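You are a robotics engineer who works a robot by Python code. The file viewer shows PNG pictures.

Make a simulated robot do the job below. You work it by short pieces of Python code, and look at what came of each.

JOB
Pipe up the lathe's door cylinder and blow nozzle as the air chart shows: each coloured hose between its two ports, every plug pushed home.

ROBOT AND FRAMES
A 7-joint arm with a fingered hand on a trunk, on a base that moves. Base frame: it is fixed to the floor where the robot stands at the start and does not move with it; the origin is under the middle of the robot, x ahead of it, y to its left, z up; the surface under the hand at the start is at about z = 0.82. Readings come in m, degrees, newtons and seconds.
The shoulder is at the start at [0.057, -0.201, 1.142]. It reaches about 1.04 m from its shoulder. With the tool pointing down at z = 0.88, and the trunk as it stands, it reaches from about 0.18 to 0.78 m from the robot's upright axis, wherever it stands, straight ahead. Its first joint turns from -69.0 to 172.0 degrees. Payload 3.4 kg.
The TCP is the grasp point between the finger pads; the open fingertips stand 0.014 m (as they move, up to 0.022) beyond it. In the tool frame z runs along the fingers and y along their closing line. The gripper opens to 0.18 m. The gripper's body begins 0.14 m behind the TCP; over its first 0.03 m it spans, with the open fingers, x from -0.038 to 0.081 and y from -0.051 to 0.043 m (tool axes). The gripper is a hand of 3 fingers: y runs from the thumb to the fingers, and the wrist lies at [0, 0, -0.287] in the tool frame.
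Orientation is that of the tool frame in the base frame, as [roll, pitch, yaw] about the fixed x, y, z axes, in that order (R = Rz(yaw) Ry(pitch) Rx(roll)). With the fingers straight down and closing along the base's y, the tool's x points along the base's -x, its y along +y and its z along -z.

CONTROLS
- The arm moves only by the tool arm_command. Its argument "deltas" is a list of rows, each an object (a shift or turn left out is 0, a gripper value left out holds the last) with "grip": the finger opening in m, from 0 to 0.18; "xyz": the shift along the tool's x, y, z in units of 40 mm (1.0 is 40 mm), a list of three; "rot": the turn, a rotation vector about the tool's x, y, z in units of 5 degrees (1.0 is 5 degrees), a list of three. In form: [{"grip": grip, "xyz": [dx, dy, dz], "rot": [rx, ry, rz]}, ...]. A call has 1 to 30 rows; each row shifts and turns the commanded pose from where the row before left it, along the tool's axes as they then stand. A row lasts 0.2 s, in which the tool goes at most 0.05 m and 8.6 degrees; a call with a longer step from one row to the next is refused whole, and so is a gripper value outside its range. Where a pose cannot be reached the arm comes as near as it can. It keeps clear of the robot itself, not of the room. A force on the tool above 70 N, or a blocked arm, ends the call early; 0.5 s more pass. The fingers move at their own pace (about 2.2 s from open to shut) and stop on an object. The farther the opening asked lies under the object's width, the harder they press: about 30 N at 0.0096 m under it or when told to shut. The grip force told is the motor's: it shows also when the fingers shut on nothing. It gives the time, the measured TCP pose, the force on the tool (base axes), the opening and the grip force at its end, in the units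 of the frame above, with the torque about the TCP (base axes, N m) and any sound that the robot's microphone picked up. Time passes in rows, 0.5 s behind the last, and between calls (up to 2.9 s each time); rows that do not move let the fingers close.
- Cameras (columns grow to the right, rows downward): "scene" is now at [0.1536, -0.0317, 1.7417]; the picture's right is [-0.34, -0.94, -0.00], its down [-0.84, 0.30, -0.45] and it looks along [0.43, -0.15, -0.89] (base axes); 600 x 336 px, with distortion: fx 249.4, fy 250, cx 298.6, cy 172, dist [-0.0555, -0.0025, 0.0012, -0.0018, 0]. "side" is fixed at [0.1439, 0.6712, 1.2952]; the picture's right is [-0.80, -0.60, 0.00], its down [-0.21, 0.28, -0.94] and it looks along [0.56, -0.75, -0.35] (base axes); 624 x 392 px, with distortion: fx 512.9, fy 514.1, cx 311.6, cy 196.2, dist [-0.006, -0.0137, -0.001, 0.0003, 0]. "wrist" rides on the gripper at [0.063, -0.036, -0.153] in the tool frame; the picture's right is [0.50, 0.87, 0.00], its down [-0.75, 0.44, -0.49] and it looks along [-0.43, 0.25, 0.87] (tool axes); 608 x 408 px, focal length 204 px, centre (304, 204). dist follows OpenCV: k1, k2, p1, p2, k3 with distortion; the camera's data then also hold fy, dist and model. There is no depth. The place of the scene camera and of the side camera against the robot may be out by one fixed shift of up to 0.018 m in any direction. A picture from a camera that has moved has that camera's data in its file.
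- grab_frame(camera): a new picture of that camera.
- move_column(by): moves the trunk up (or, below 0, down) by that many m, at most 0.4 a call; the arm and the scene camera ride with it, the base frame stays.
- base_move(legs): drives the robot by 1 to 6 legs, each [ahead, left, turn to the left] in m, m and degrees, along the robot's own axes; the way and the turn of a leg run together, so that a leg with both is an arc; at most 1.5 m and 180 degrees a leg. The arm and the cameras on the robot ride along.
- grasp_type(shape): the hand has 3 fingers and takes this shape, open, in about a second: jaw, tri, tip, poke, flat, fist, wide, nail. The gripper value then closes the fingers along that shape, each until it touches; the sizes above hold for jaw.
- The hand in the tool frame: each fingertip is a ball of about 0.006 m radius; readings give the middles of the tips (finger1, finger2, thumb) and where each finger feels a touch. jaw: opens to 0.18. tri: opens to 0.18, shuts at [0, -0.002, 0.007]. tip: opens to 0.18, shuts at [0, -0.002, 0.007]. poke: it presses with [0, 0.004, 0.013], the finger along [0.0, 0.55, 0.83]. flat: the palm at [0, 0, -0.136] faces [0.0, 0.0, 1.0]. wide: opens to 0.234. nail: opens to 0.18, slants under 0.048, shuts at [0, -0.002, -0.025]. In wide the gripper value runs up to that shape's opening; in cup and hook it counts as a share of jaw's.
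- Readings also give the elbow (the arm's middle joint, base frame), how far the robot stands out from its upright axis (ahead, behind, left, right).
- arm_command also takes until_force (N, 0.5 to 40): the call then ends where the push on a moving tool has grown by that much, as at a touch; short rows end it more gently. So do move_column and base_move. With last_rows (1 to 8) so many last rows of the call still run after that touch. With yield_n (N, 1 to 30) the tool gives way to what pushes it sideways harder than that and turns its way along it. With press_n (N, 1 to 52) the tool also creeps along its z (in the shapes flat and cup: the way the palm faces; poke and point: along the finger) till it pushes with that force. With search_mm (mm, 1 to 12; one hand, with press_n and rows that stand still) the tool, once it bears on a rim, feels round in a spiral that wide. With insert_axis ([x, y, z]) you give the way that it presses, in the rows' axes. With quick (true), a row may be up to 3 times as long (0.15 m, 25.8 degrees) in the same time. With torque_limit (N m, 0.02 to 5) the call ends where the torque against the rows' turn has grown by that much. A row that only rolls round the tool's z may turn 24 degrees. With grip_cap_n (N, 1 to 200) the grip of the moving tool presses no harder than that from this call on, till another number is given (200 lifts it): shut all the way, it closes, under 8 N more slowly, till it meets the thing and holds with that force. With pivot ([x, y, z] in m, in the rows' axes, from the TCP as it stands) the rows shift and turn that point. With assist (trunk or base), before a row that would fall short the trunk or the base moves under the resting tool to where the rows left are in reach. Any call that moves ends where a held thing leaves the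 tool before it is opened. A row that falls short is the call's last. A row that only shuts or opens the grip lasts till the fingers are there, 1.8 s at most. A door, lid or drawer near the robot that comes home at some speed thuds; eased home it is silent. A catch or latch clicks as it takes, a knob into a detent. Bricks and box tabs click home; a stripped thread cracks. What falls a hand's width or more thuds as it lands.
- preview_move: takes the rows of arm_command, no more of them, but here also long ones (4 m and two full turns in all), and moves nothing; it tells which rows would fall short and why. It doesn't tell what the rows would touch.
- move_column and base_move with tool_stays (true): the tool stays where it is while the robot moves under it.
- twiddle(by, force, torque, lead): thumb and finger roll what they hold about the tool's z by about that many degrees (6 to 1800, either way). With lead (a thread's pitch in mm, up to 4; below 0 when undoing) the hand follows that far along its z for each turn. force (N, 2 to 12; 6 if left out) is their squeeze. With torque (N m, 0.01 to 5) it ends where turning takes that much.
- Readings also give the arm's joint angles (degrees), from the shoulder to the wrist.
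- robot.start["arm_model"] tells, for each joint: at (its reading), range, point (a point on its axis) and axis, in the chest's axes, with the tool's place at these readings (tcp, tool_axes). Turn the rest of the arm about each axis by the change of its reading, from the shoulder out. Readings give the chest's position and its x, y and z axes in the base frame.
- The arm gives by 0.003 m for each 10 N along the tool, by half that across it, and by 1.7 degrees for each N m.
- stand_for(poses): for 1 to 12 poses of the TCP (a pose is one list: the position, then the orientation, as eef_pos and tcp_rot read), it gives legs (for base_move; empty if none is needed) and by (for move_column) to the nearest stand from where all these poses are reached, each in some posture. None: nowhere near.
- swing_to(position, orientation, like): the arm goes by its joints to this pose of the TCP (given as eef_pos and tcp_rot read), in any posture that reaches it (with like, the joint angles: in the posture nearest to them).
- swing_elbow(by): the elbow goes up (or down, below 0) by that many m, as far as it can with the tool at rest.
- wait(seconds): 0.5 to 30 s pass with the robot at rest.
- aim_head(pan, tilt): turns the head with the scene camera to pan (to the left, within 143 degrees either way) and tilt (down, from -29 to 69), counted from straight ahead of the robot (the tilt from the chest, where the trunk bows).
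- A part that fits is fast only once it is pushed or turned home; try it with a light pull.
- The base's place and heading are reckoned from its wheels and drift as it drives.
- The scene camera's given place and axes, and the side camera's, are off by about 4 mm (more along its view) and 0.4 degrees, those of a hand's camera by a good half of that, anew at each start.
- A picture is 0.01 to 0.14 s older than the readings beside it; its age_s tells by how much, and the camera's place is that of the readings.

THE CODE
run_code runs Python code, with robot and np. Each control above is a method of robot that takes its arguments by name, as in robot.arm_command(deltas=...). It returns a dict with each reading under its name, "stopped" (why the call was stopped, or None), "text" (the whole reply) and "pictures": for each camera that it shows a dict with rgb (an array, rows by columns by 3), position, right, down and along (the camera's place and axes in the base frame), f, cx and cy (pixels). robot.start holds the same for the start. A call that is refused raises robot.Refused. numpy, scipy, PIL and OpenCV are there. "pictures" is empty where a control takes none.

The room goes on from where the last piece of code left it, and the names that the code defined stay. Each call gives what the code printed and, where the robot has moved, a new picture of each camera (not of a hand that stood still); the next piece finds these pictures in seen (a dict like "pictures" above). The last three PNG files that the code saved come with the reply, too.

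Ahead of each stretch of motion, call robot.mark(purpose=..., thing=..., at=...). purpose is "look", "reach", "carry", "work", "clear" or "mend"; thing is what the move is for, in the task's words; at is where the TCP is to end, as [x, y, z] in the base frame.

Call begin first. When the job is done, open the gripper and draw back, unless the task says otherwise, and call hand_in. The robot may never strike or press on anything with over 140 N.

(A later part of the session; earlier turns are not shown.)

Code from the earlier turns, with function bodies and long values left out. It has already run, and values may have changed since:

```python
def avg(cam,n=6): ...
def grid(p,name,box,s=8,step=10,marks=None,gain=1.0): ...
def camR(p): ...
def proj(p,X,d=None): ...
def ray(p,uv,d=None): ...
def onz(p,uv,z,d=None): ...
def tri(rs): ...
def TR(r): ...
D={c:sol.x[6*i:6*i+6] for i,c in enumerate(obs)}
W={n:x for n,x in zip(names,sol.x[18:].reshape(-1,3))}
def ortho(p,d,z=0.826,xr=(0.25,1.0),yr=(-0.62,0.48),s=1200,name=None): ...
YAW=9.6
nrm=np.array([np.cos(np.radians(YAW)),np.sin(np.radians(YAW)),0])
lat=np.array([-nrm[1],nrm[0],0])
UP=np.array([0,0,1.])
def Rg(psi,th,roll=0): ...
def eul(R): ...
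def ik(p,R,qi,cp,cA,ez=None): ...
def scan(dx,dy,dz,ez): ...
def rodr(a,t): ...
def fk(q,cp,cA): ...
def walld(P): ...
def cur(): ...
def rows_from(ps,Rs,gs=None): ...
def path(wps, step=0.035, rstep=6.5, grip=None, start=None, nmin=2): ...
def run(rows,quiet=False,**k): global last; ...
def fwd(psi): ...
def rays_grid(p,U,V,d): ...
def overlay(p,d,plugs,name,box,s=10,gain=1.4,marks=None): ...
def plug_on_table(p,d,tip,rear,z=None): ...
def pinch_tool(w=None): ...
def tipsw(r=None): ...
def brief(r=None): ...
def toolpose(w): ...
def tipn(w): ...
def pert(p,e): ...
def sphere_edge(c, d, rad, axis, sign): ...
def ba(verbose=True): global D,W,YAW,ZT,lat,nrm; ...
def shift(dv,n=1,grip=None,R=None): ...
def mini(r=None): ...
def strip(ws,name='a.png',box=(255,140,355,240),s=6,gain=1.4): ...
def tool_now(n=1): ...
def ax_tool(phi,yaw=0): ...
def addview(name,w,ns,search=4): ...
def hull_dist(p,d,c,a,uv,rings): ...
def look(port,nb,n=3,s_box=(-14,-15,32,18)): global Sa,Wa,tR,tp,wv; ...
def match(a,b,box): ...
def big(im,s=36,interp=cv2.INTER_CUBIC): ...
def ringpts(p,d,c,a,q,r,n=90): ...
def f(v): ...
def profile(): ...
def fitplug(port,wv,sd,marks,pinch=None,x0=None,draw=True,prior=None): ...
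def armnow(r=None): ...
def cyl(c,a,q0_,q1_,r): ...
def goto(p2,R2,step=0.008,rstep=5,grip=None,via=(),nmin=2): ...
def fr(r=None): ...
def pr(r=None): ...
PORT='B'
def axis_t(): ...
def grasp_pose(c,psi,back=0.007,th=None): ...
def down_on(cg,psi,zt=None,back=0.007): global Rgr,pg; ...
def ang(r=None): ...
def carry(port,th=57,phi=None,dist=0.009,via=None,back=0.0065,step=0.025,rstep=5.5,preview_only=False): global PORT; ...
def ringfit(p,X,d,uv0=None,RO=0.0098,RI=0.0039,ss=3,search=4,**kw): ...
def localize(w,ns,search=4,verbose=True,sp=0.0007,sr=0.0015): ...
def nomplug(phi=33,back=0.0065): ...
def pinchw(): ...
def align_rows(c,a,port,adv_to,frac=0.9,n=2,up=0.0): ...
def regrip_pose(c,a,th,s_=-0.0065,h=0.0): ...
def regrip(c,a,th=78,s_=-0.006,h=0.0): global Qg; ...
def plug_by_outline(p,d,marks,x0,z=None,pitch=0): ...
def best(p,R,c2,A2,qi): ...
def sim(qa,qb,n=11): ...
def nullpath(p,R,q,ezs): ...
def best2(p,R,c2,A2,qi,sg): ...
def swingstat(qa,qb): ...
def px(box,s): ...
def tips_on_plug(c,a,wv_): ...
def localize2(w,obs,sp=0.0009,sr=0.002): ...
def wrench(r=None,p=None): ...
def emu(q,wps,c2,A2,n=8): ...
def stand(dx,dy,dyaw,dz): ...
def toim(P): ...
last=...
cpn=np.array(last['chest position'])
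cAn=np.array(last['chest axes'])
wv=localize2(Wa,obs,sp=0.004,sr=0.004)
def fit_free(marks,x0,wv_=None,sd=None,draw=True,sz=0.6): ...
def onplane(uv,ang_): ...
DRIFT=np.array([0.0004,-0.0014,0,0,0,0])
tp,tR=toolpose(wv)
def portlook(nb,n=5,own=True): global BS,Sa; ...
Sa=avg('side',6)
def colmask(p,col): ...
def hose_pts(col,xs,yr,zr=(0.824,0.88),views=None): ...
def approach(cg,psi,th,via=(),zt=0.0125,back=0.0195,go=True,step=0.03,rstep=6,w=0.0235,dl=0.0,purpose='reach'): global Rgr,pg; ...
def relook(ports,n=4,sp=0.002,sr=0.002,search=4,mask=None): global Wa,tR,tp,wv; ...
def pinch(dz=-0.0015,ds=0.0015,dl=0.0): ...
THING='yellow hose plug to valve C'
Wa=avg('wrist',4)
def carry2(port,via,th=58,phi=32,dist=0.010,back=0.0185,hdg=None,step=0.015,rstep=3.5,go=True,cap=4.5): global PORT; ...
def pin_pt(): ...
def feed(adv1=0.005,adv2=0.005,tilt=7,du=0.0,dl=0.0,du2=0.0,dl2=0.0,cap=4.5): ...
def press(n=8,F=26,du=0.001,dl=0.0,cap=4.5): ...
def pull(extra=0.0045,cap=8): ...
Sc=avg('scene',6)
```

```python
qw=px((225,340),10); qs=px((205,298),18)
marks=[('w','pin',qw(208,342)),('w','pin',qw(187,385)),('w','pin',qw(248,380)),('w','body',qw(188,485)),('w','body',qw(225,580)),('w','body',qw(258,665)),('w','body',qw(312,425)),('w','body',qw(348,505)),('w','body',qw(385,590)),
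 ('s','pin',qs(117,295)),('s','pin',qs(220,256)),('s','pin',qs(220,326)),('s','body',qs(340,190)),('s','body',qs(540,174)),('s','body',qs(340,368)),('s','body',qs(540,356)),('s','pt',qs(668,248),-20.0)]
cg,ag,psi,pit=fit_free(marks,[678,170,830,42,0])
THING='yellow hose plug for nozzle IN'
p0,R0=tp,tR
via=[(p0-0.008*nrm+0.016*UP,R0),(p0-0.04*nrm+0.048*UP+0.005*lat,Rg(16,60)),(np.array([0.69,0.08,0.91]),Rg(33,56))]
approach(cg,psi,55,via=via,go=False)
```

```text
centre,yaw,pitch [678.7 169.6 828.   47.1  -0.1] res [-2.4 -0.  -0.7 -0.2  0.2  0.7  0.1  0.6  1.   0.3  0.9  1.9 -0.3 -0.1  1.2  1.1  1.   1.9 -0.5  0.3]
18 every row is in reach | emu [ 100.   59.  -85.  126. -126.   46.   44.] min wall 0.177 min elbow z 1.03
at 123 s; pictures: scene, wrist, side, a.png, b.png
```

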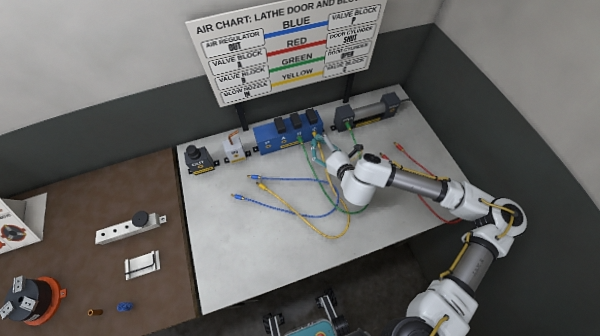

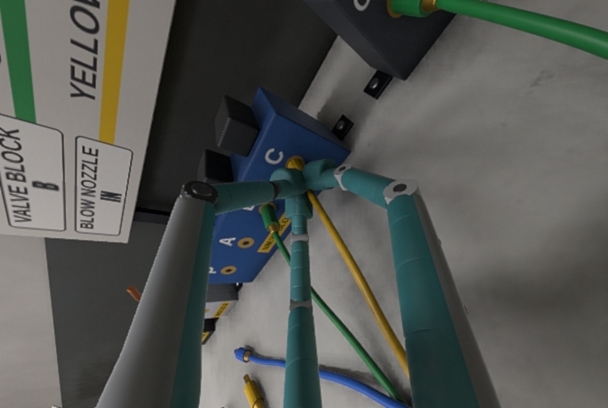

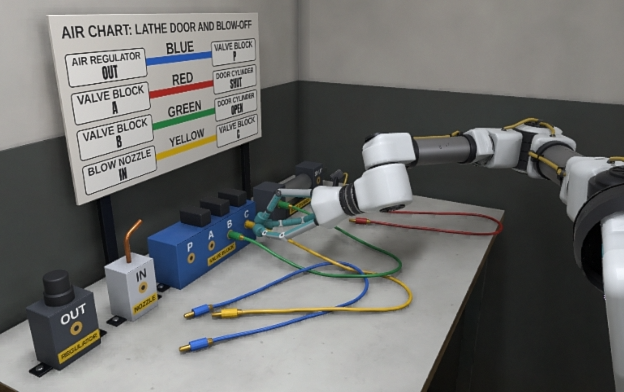

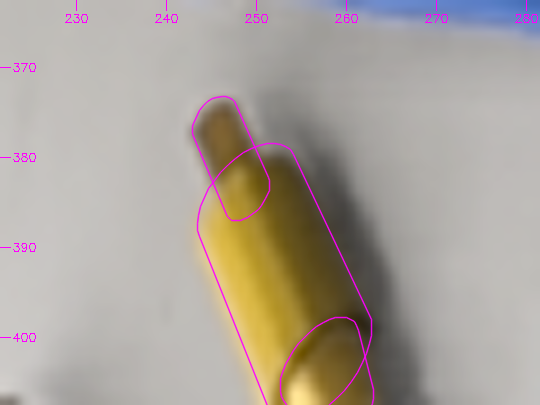

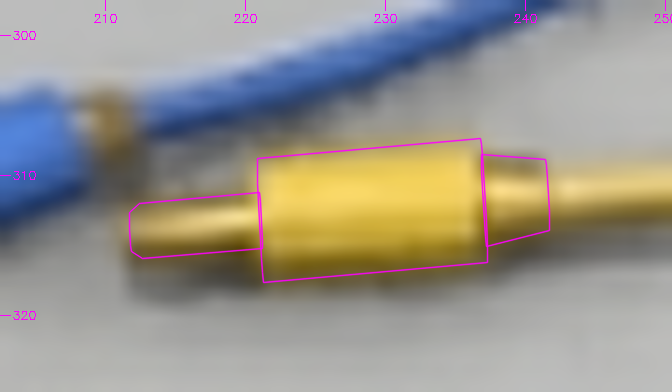

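```python
def release(R2=None,dl=0.0,back=0.035,up=0.046):
    global tp,tR
    p0,R0=cur(); pc=p0-back*nrm+up*UP+dl*lat
    R2=R0 if R2 is None else R2
    rows=[{'grip':0.032}]+path([(p0-0.007*nrm+0.016*UP,R0),(pc,R2)],step=0.028,rstep=6)
    t=robot.preview_move(deltas=rows)['text']; assert t.startswith('every'),t
    robot.mark(purpose='clear',thing='plug in port '+PORT,at=[float(v) for v in pc])
    run(rows,quiet=True,grip_cap_n=4); print('released',fr(),last['joint angles'],last['stopped'])
    p,R,_=tool_now(); tp,tR=p+DRIFT[:3],R
release(Rg(16,60),dl=0.005)
if approach(cg,psi,55,via=[(np.array([0.69,0.08,0.905]),Rg(34,56))],zt=0.0122,back=0.0195,step=0.035):
    relook(['IN','P','OUT']); tips_on_plug(cg,ag,wv)
    overlay(wv,D['wrist'],[(cg,ag)],'a.png',(268,145,335,215),s=11,gain=1.4)
```

```text
released [ 0.4  0.7 -0.1] [106.5, 74.7, -79.0, 124.6, -128.2, 58.7, 53.9] None
15 every row is in reach | emu [ 100.   59.  -85.  126. -126.   47.   43.] min wall 0.183 min elbow z 1.02
129.3 w 0.0223 F 0.1 ft [0.0, -0.4, 5.9] tips [[14.8, 6.8, 6.7], [-14.0, 6.5, 6.9], [-0.5, -18.4, 8.0]] touch [[0.0213, 0.0152, 0.0074], [-0.0212, 0.0153, 0.0067], None] None
mean [-0.31, -0.26, 4.21] [101.4, 58.6, -85.6, 127.0, -127.0, 47.2, 45.4]
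IN [1.6 1.5] 4.6; P unusable; OUT [1.7 1.4] 5.8; pert [ 0.0004 -0.001  -0.0012 -0.0009  0.0007 -0.0008] res [ 0.5 -0.1 -0.2  0.1]
tips on plug (s,left,up) [[-20.2, -15.4, -1.2], [-19.8, 13.4, -1.0], [-4.7, -0.1, 18.8]]
at 129 s; pictures: scene, wrist, side, a.png
```

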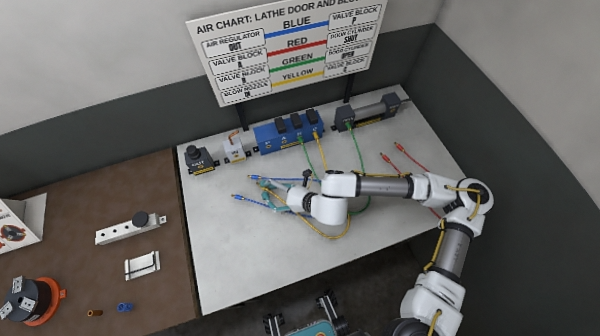

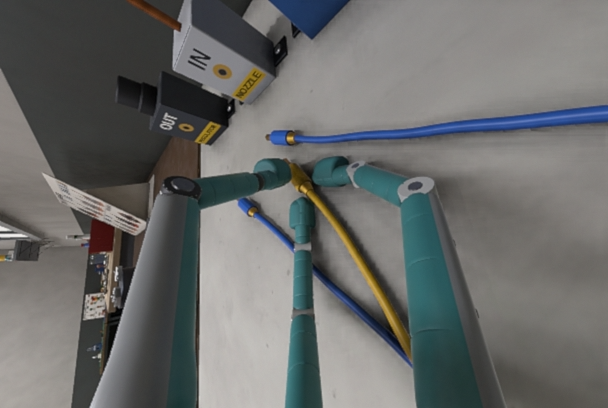

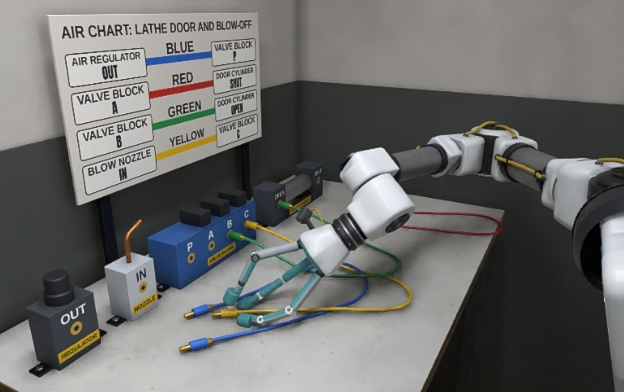

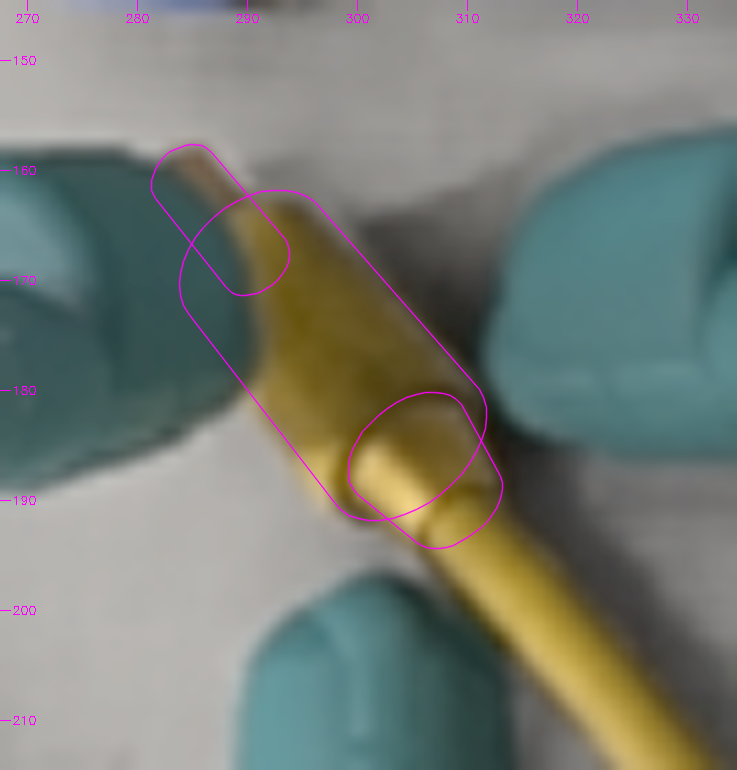

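```python
def lift(h=0.036,th=57,dpsi=0,dv=np.zeros(3),port=None):
    robot.mark(purpose='carry',thing=THING,at=[float(v) for v in W[port]-0.059*nrm+0.008*UP])
    p,R,_=tool_now()
    rows=path([(p+0.008*UP,R),(p+h*UP+dv,Rg(psi+dpsi,th))],step=0.009,rstep=3,start=(p,R))
    run(rows+[{}],quiet=True,grip_cap_n=4.5); mini(); print(len(rows),fr())
    return not last['stopped']
if pinch(dz=-0.0017,ds=0.0011,dl=0.0012):
    THING='yellow hose plug to nozzle IN'
    lift(dpsi=-6,port='IN')
Wa=avg('wrist',4); grid(Wa,'a.png',(268,145,335,215),s=11,step=5,gain=1.4)
```

```text
130.6 w 0.0088 F 3.4 ft [-0.4, -0.3, 3.2] tips [[8.2, 4.0, 6.8], [-8.8, 4.6, 6.9], [0.4, -11.1, 6.7]] touch [[0.0046, 0.003, 0.0079], [-0.0047, 0.0029, 0.0073], [0.0001, -0.0065, 0.0103]] None
sep 17.0
133.0 w 0.0072 F 3.5 ft [-0.4, 0.1, -0.6] tips [[9.3, 3.0, 6.9], [-9.0, 2.4, 6.3], [-0.5, -5.4, 6.2]] touch [[0.0048, 0.0033, 0.0079], [-0.0048, 0.0037, 0.0081], [0.0, -0.0023, 0.0098]] None
6 [-0.4  0.2 -0.6]
at 133 s; pictures: scene, wrist, side, a.png
```

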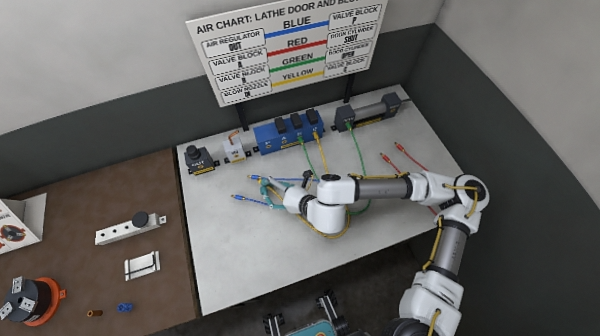

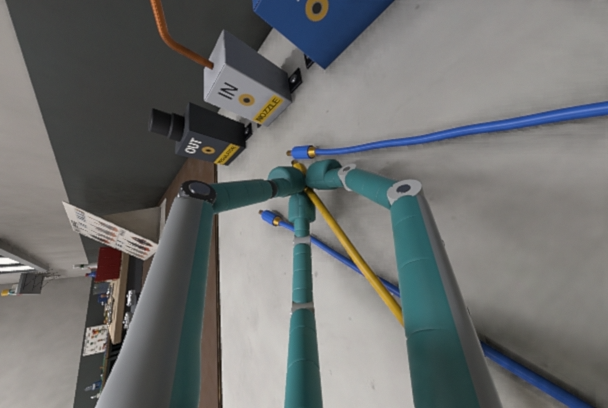

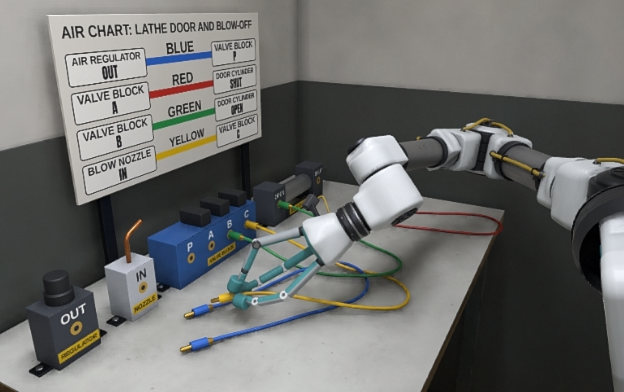

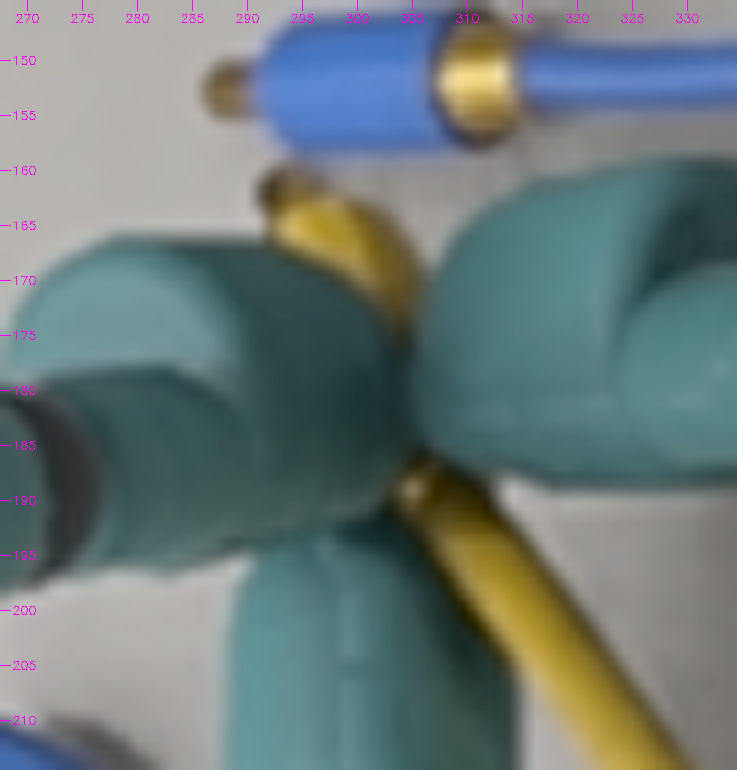

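```python
if carry2('IN',[((0.692,0.198,0.878),0.5)],th=68,phi=21,hdg=YAW-2,step=0.016,rstep=4):
    portlook(['OUT','P'],own=True)
```

```text
11 [0.734 0.239 0.877] every row is in reach | emu [  98.   22.  -82.  116. -163.   99.   85.] min wall 0.256 min elbow z 1.00
135.9 w 0.0072 F 3.1 ft [-0.6, -0.1, -0.3] tips [[10.3, 2.9, 6.9], [-8.5, 3.2, 7.5], [-0.5, -5.4, 6.2]] touch [[0.0048, 0.0036, 0.0078], [-0.005, 0.004, 0.0102], [-0.0004, -0.0022, 0.0108]] None
[-0.6  0.  -0.3] [103.5, 20.6, -87.6, 116.1, -159.0, 98.2, 90.5]
IN [-0.3  0.9] 7.1; OUT [-0.5  1. ] 4.8; P [-0.3  0.8] 5.4; pert [-0.      0.0002 -0.0007 -0.0005  0.0005  0.0007] res [ 0.1 -0.3  0.2  0.2 -0.1  0.1]
TCP from port [-62.    1.1   7. ] ring px wrist [288.9 158. ] side [142.7 287. ]
side box (133, 275, 175, 302, 18)
at 136 s; pictures: scene, wrist, side, a.png, b.png
```

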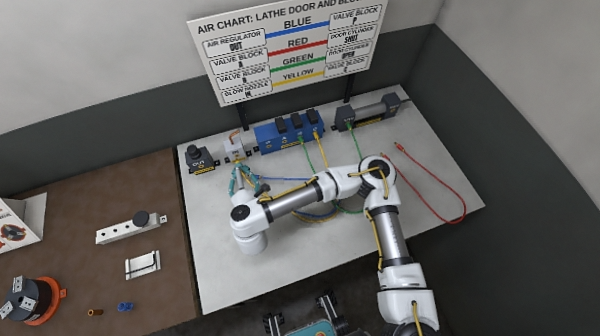

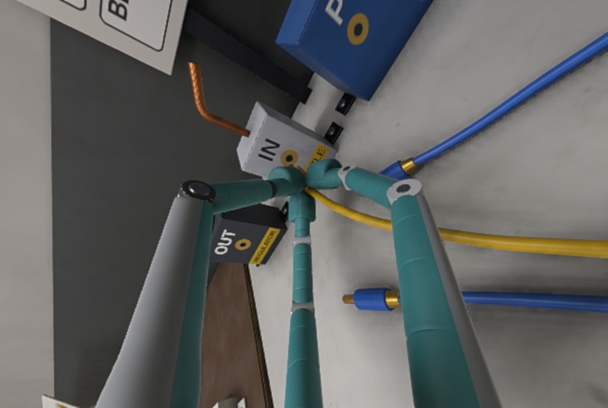

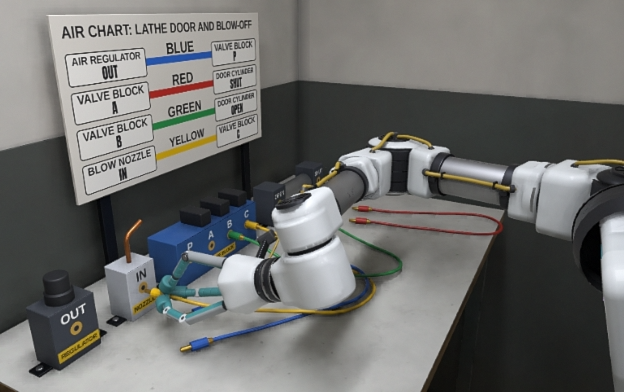

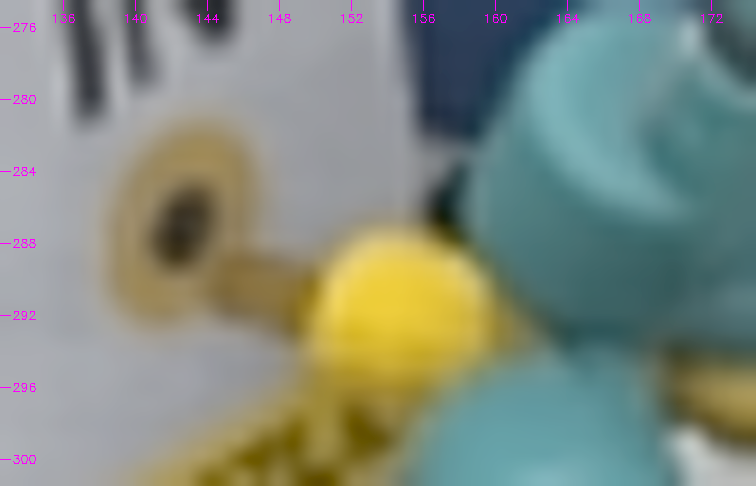

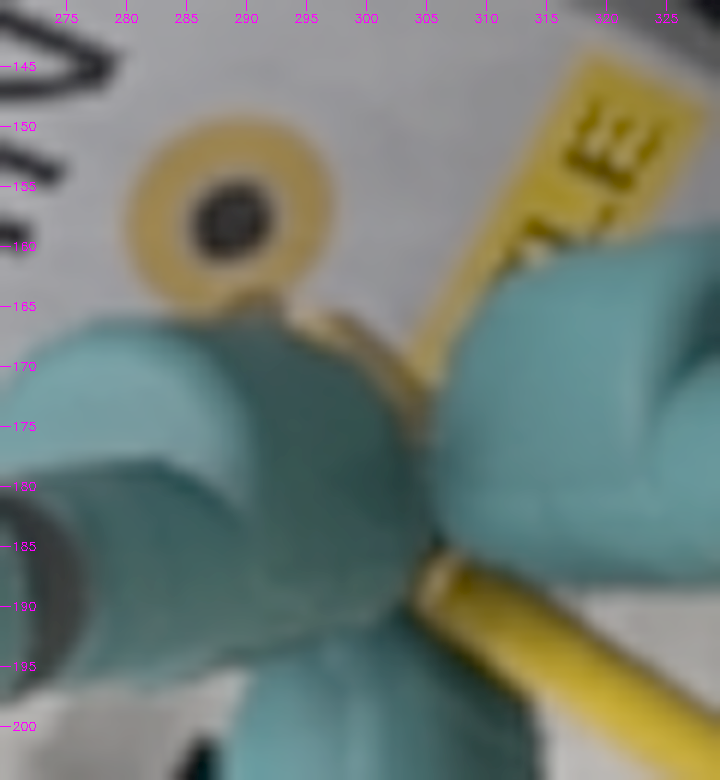

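```python
marks=[('w','pin',(290.3,163.3),0.4),('w','pin',(292.9,164.8),0.4),('w','pin',(287.8,165.2),0.6),('w','body',(298,165.5),0.5),('w','body',(302.5,169.6),0.5),('w','line',(306.8,188),0.8),
 ('s','pt',(144.0,290),27.5,0.35),('s','pin',(147,288.5),0.4),('s','pin',(147,292.6),0.4),('s','body',(154.5,286.9),0.4),('s','body',(149.3,292),0.4),('s','body',(154,296.4),0.8)]
x,c_,a_=fitplug('IN',wv,Sa,marks,pinch=pin_pt())
print('axis in tool',tR.T@a_)
rows,p2,R2=align_rows(c_,a_,'IN',-0.002,frac=0.8,n=3,up=0.0002)
print(len(rows),robot.preview_move(deltas=rows)['text'].split('\n')[0], emu(np.array(last['joint angles']),[(p2,R2)],cpn,cAn)[-1][:2])
```

```text
tip along,left,up [mm], yaw,pitch [-6.2  1.7 -3.7 -0.5 -6.8] +- [0.5 0.3 0.3 0.8 0.8] res [-0.  -0.5 -0.4 -6.2  4.  -4.4 -3.2  2.6  3.5  1.2  0.5 -0.7  1.7 -1.5 -0.6  0.3 -2.6 -0.7]
pinch along plug -22.2
axis in tool [-0.0218 -0.263   0.9646]
3 every row is in reach (array([ 106.1148,   20.6758,  -94.4485,  117.2122, -164.    ,   96.9659,   96.3613]), np.float64(3.9629534019762096e-05))
at 136 s; pictures: scene, wrist, side, a.png, b.png
```

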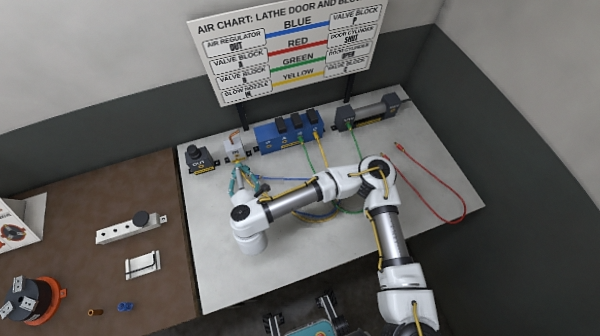

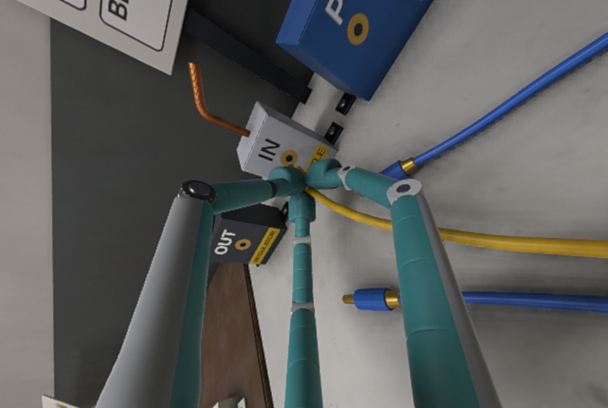

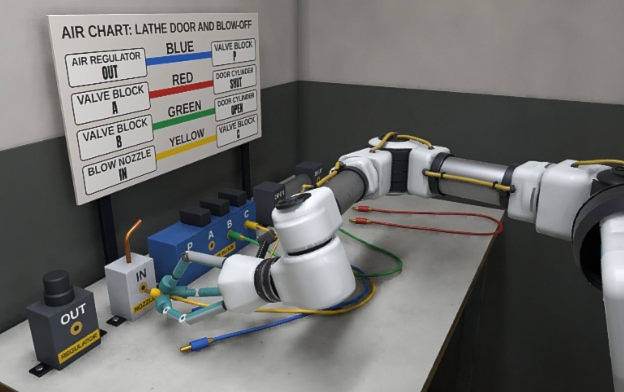

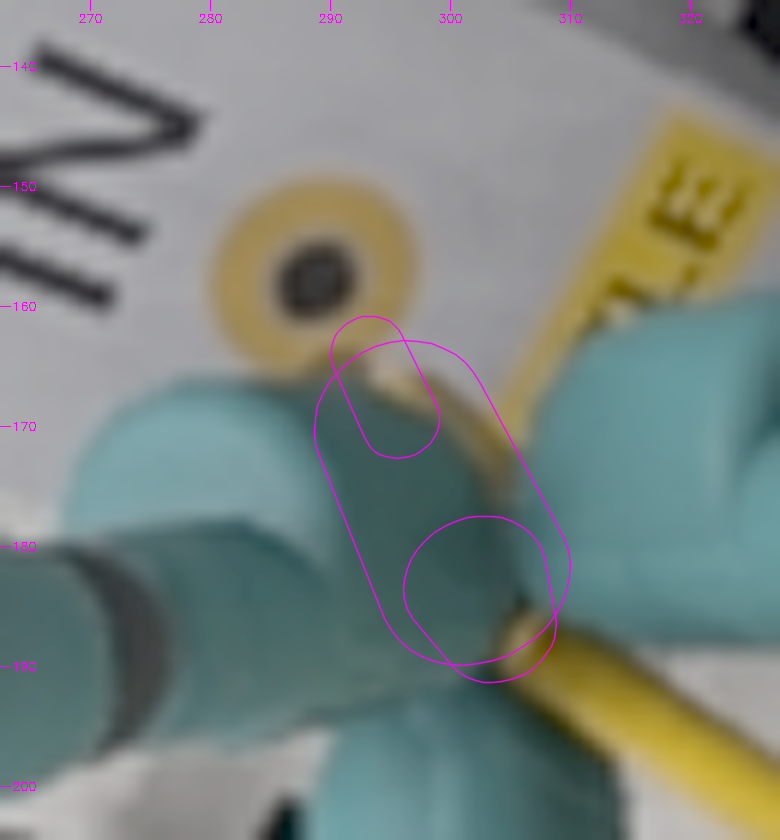

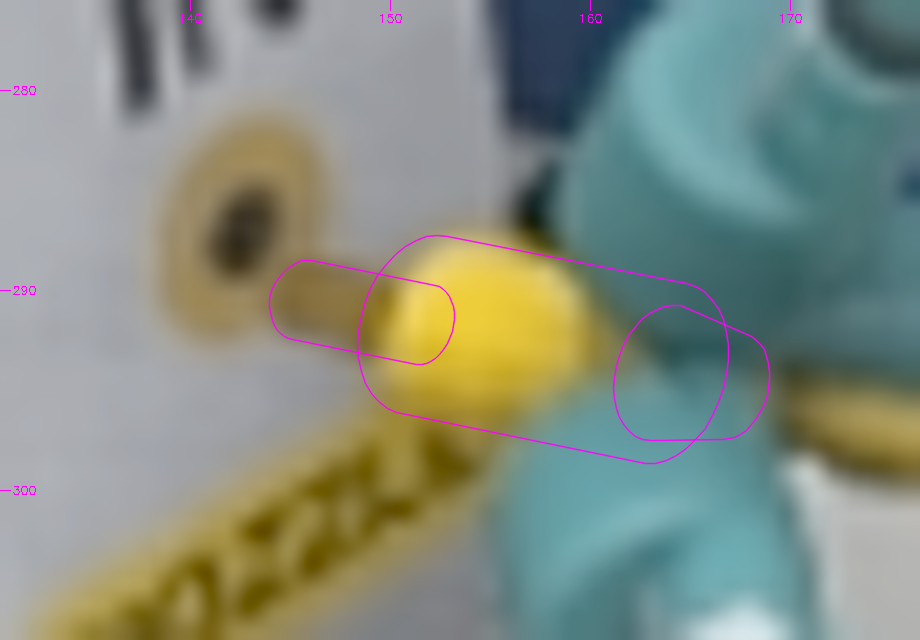

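```python
marks.append(('w','pt',(290.4,166.5),26,0.6))
x,c_,a_=fitplug('IN',wv,Sa,marks,pinch=pin_pt(),x0=[-10,5,-2,4,-4])
print('axis in tool',tR.T@a_)
```

```text
tip along,left,up [mm], yaw,pitch [-7.9  5.  -0.9  5.7 -3.5] +- [0.5 0.2 0.3 0.7 1. ] res [ 0.4 -0.2 -0.1  0.1 -0.8 -0.4  0.1 -0.4  1.2  0.3 -0.  -0.1  0.9 -0.7 -0.2 -0.3  0.1  0.  -0.2 -0.4]
pinch along plug -20.5
axis in tool [-0.1301 -0.3154  0.94  ]
at 136 s; pictures: a.png, b.png
```

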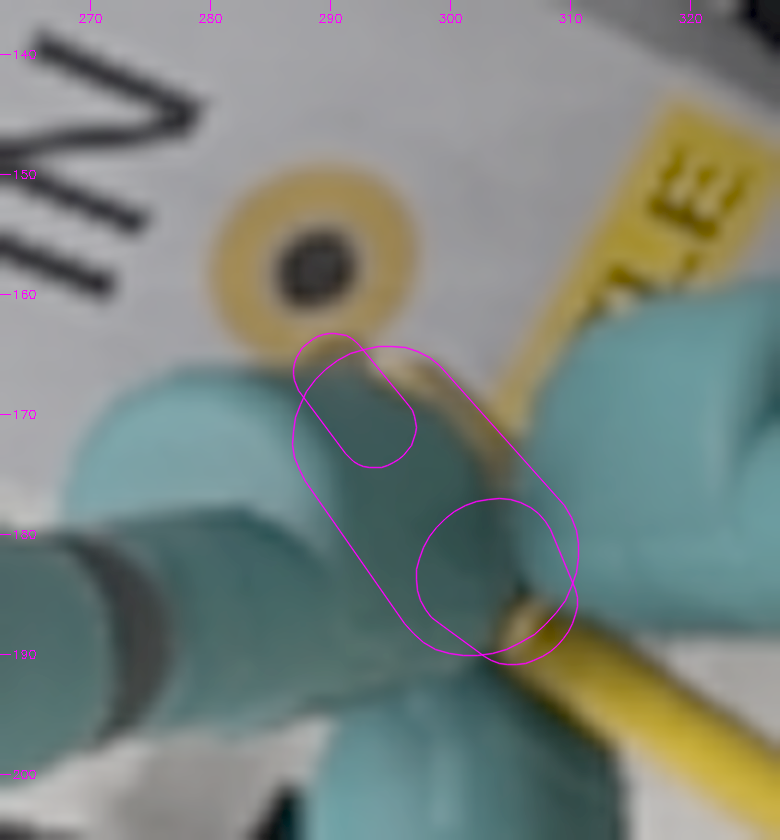

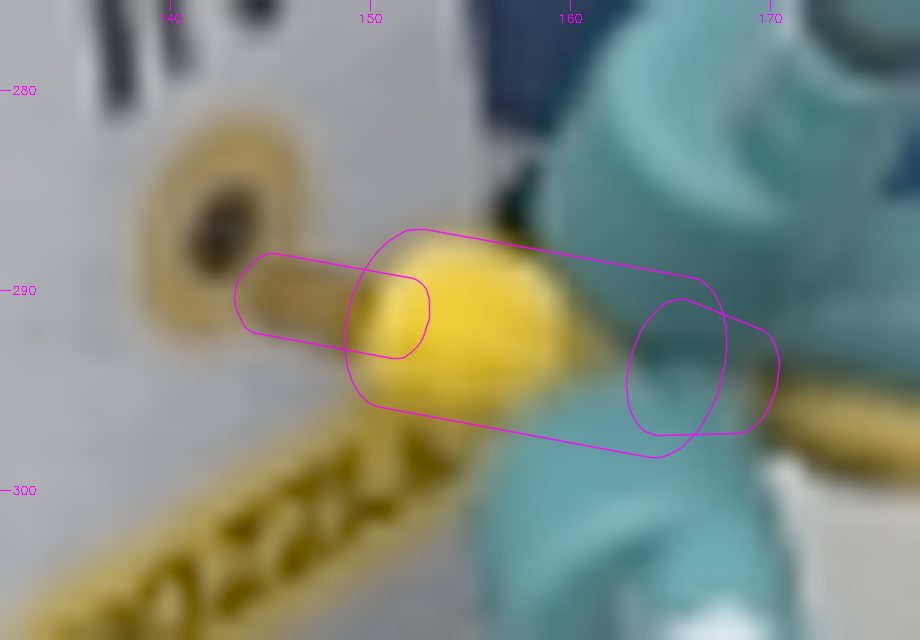

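```python
rows,p2,R2=align_rows(c_,a_,'IN',-0.0015,frac=0.6,n=3,up=0.0002)
t=robot.preview_move(deltas=rows)['text']; print(len(rows),t.split('\n')[0])
if t.startswith('every'):
    run(rows+[{}],quiet=True); mini(); print(fr(),last['joint angles'])
    portlook(['OUT','P'],own=False)
```

```text
3 every row is in reach
137.2 w 0.0072 F 2.8 ft [-1.8, -0.5, -0.3] tips [[10.3, 2.9, 6.9], [-8.5, 3.2, 7.5], [-0.5, -5.4, 6.2]] touch [[0.0051, 0.0042, 0.008], [-0.0043, 0.0044, 0.0101], [-0.0001, -0.0031, 0.0097]] None
[-1.9 -0.2 -0.3] [107.5, 17.6, -93.1, 113.7, -158.4, 100.0, 97.0]
OUT [-0.3 -0.6] 4.9; P [-0.7 -0.6] 5.4; pert [ 0.0002  0.0005  0.0003  0.0002 -0.0003  0.0004] res [-0.  -0.  -0.1  0. ]
TCP from port [-55.7  -0.9   6.3] ring px wrist [289.5 165.8] side [142.7 287. ]
side box (133, 275, 175, 302, 18)
at 137 s; pictures: scene, wrist, side, a.png, b.png
```

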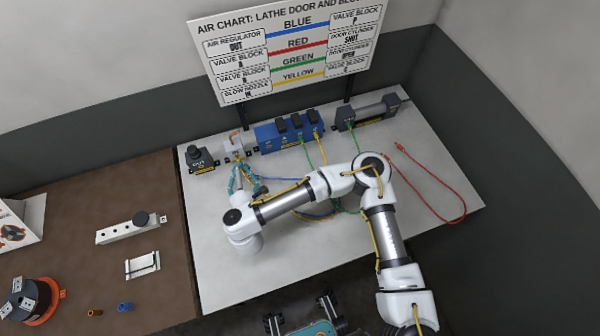

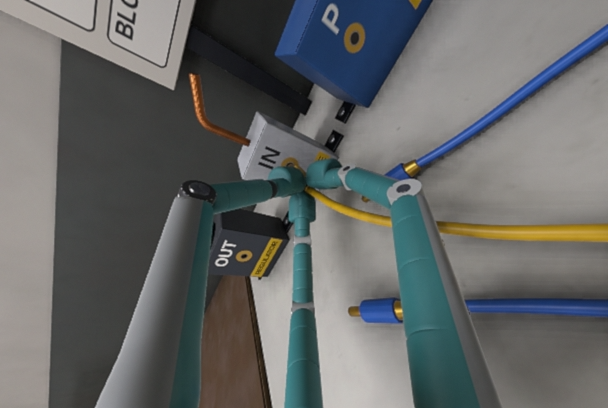

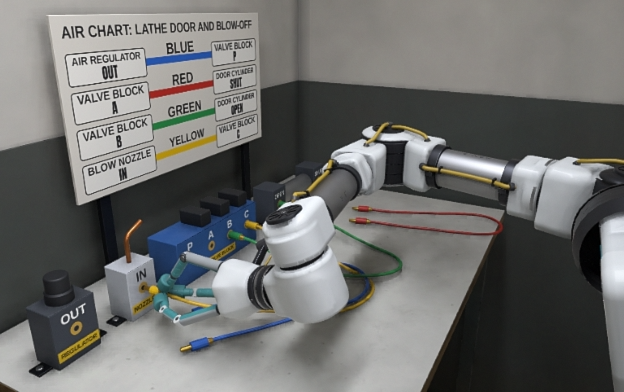

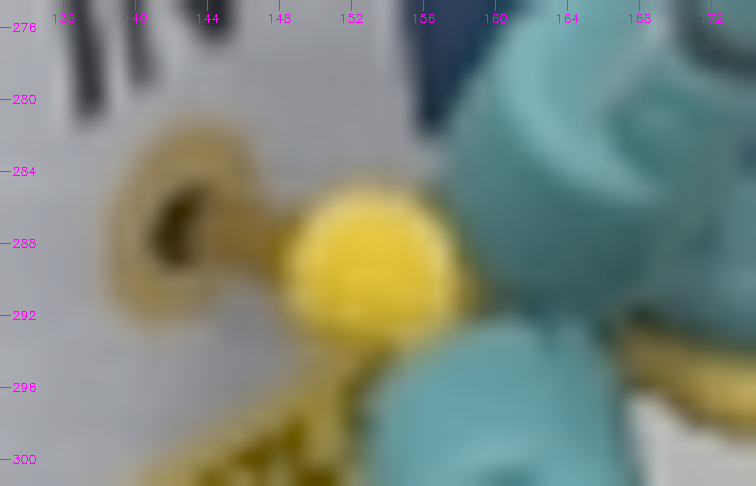

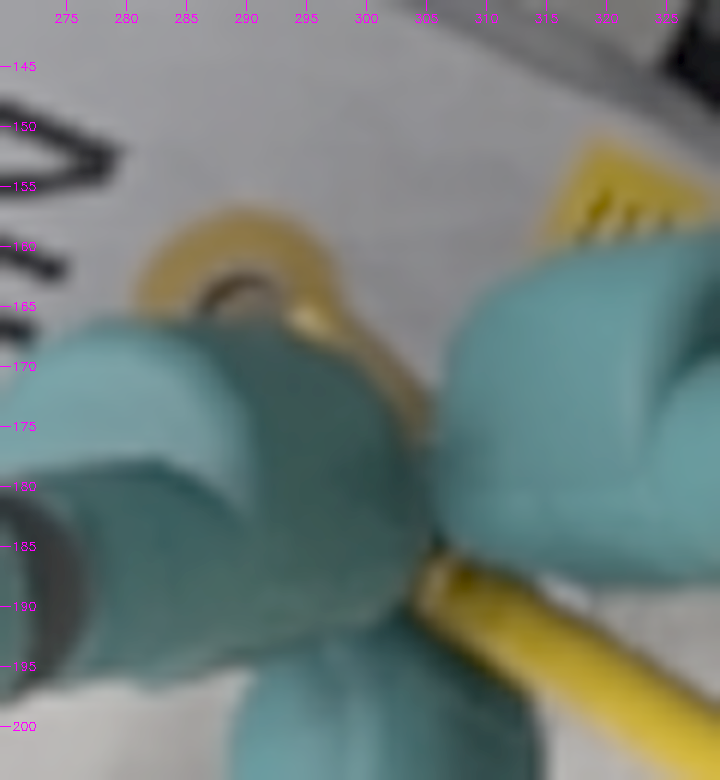

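```python
feed(adv1=0.005,adv2=0.005,tilt=0,du=-0.0002,dl=0.0005,du2=-0.0005,dl2=0.001)
portlook(['OUT','P'],own=False)
```

```text
7 every row is in reach
138.8 w 0.0061 F 4.5 ft [-3.4, -1.1, 0.2] tips [[10.3, 2.9, 6.9], [-8.2, 3.8, 7.1], [0.3, -4.8, 4.4]] touch [[0.0055, 0.0036, 0.0076], [-0.0038, 0.0043, 0.0085], [-0.0004, -0.003, 0.0103]] None
[-3.7 -0.9 -0.7] (array([-3.5, -0.5,  0.2]), array([-13.,  15.,  -6.])) [116.1, 14.7, -102.3, 111.0, -152.0, 95.1, 105.3]
OUT [0.5 0. ] 4.6; P [1.6 0.4] 5.6; pert [-0.0007 -0.0012  0.0002  0.0004  0.0002 -0.0011] res [-0.2  0.   0.2 -0.1]
TCP from port [-48.    1.3   5.6] ring px wrist [292.  166.7] side [142.7 287. ]
side box (133, 275, 175, 302, 18)
at 139 s; pictures: scene, wrist, side, a.png, b.png
```

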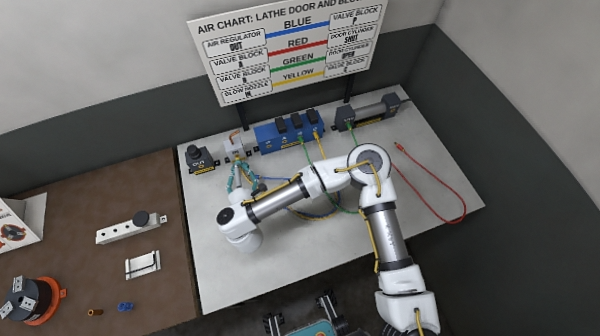

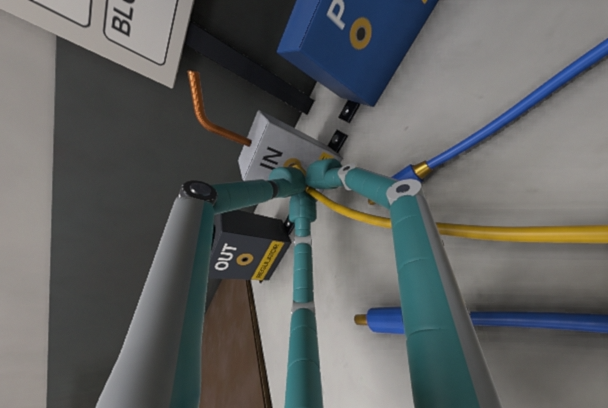

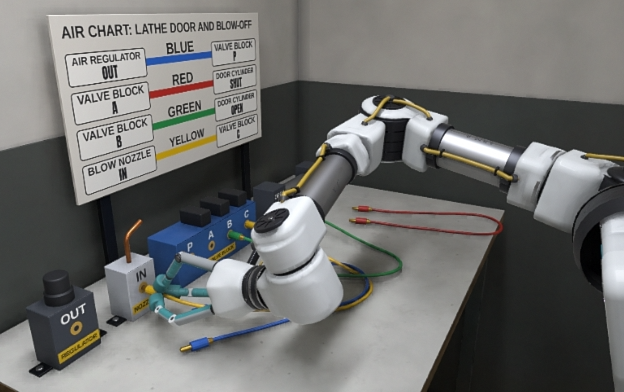

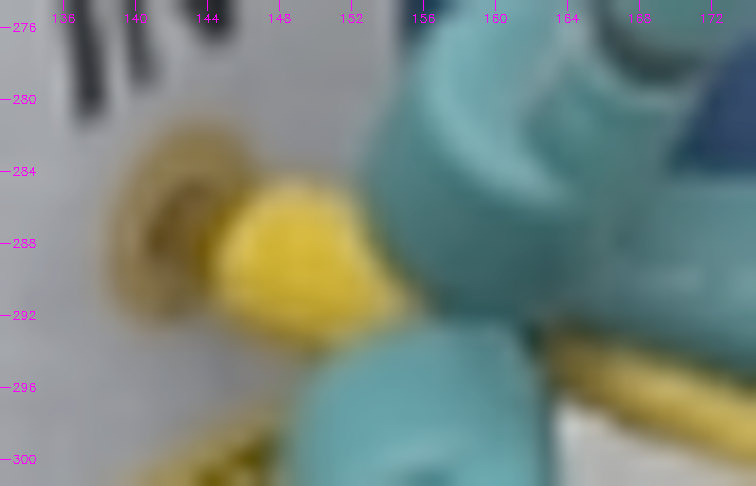

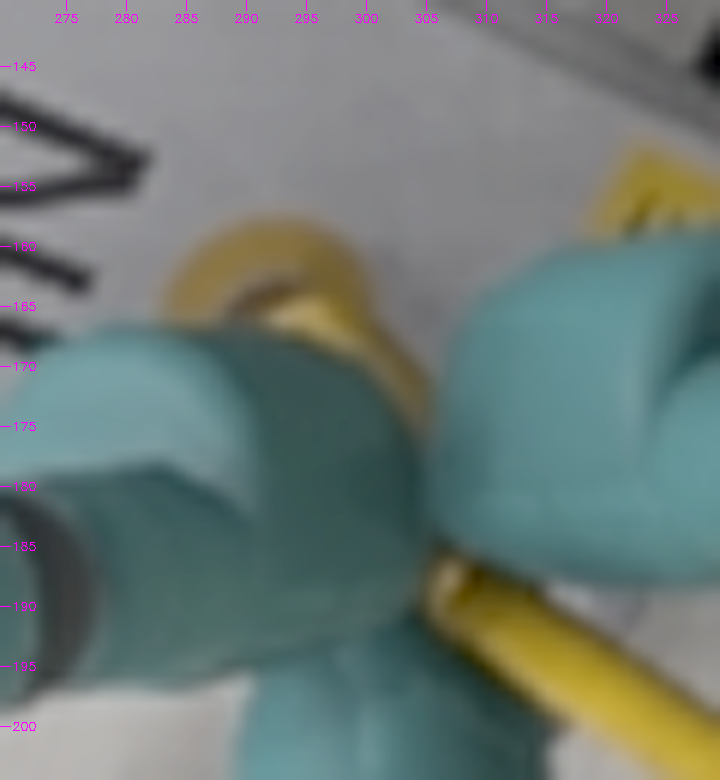

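```python
press(n=9,du=0.0012)
portlook(['OUT','P'],own=False)
```

```text
140.8 w 0.0067 F 4.1 ft [-20.3, -4.8, 4.0] tips [[10.7, 4.4, 6.2], [-7.2, 5.5, 7.5], [-0.4, -2.3, 3.9]] touch [[0.0067, 0.0055, 0.0111], [-0.0049, 0.0067, 0.0117], [0.0005, -0.0014, 0.0088]] None
['heard: snap'] [-15.6  -1.    2.4] [-34.5   4.1   7.8] (array([-20.8,  -1.4,   4. ]), array([-17.,  74.,  73.]))
OUT [0.1 0.8] 5.2; P [0.4 0.8] 5.8; pert [-0.0002 -0.0003 -0.0006 -0.0002  0.0005 -0.0002] res [ 0.1 -0.   0.1  0. ]
TCP from port [-34.1   2.4   8.4] ring px wrist [299.3 172.5] side [142.7 287. ]
side box (133, 275, 175, 302, 18)
at 141 s; pictures: scene, wrist, side, a.png, b.png
```

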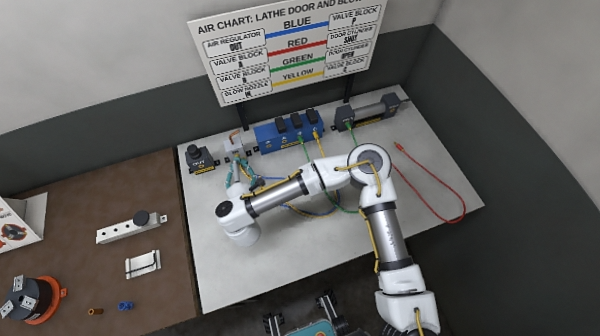

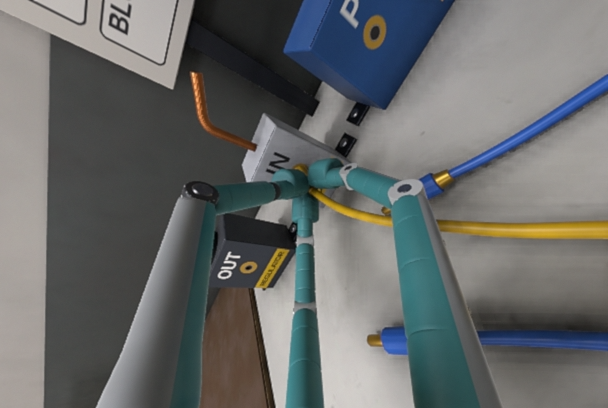

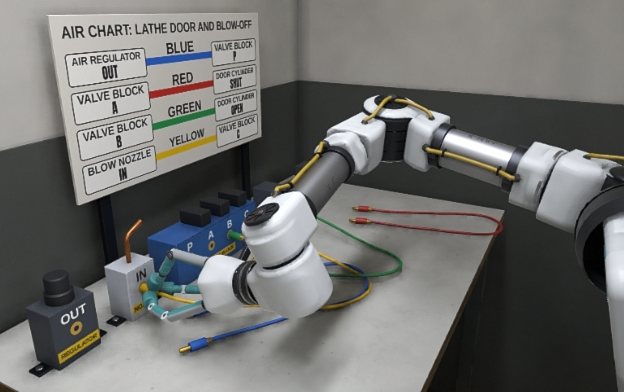

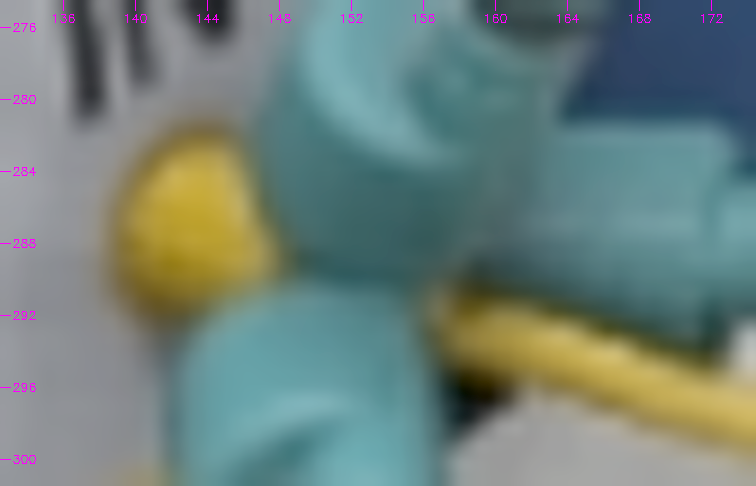

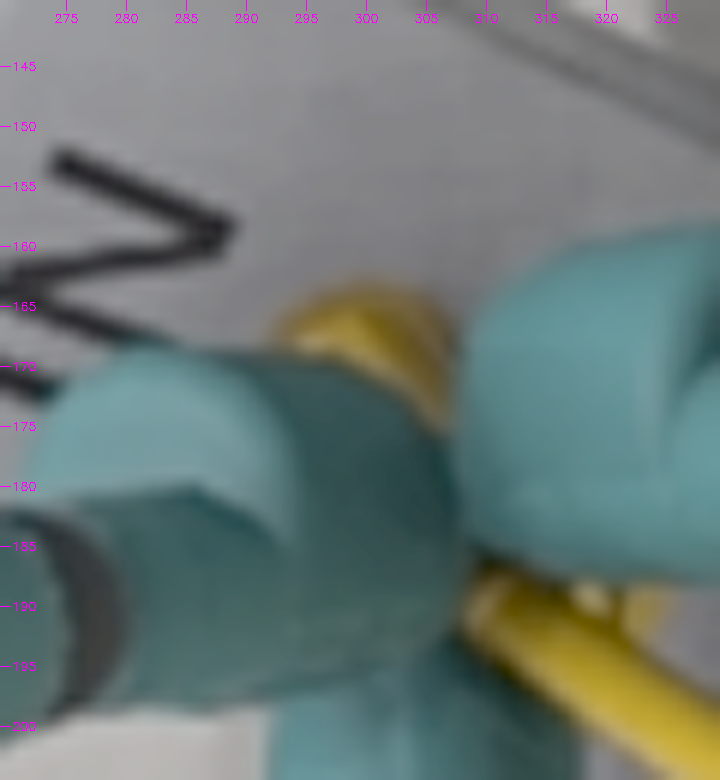

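```python
def pull(extra=0.0075,cap=8,dz=-0.003):
    F=-wrench()[0][0]; d=0.00052*F
    robot.mark(purpose='work',thing='light pull to check: '+THING,at=[float(v) for v in cur()[0]-0.008*nrm])
    run(shift(-d*nrm+dz*UP,2)+shift(-extra*nrm,2)+[{},{}],quiet=True,grip_cap_n=cap); mini(); print('pull',fr(),pr())
pull()
portlook(['OUT','P'],own=False,n=4)
Sc=avg('scene',6); ortho(Sc,D['scene'],z=0.829,xr=(0.40,0.88),yr=(-0.15,0.42),s=1500,name='b.png');
grid(Wa,'c.png',(340,130,608,400),s=3,step=20,gain=1.1)
```

```text
142.7 w 0.0026 F 7.9 ft [1.9, 1.7, 3.5] tips [[6.6, -1.1, 7.1], [-8.1, 1.6, 7.1], [0.8, -3.9, 5.9]] touch [[0.0033, 0.0019, 0.0103], [-0.0047, 0.0022, 0.0091], [-0.0008, -0.0018, 0.0103]] None
pull [2.6 0.6 2.4] [-39.9   2.9   5.4]
OUT [1.4 0.3] 5.3; P [1.6 0.4] 5.9; pert [-0.     -0.0012 -0.0002 -0.0002  0.0002 -0.0013] res [-0.  -0.1  0.1 -0. ]
TCP from port [-39.5   0.7   5.7] ring px wrist [294.5 171.1] side [142.7 287. ]
side box (133, 275, 175, 302, 18)
at 143 s; pictures: scene, wrist, side, a.png, b.png, c.png
```

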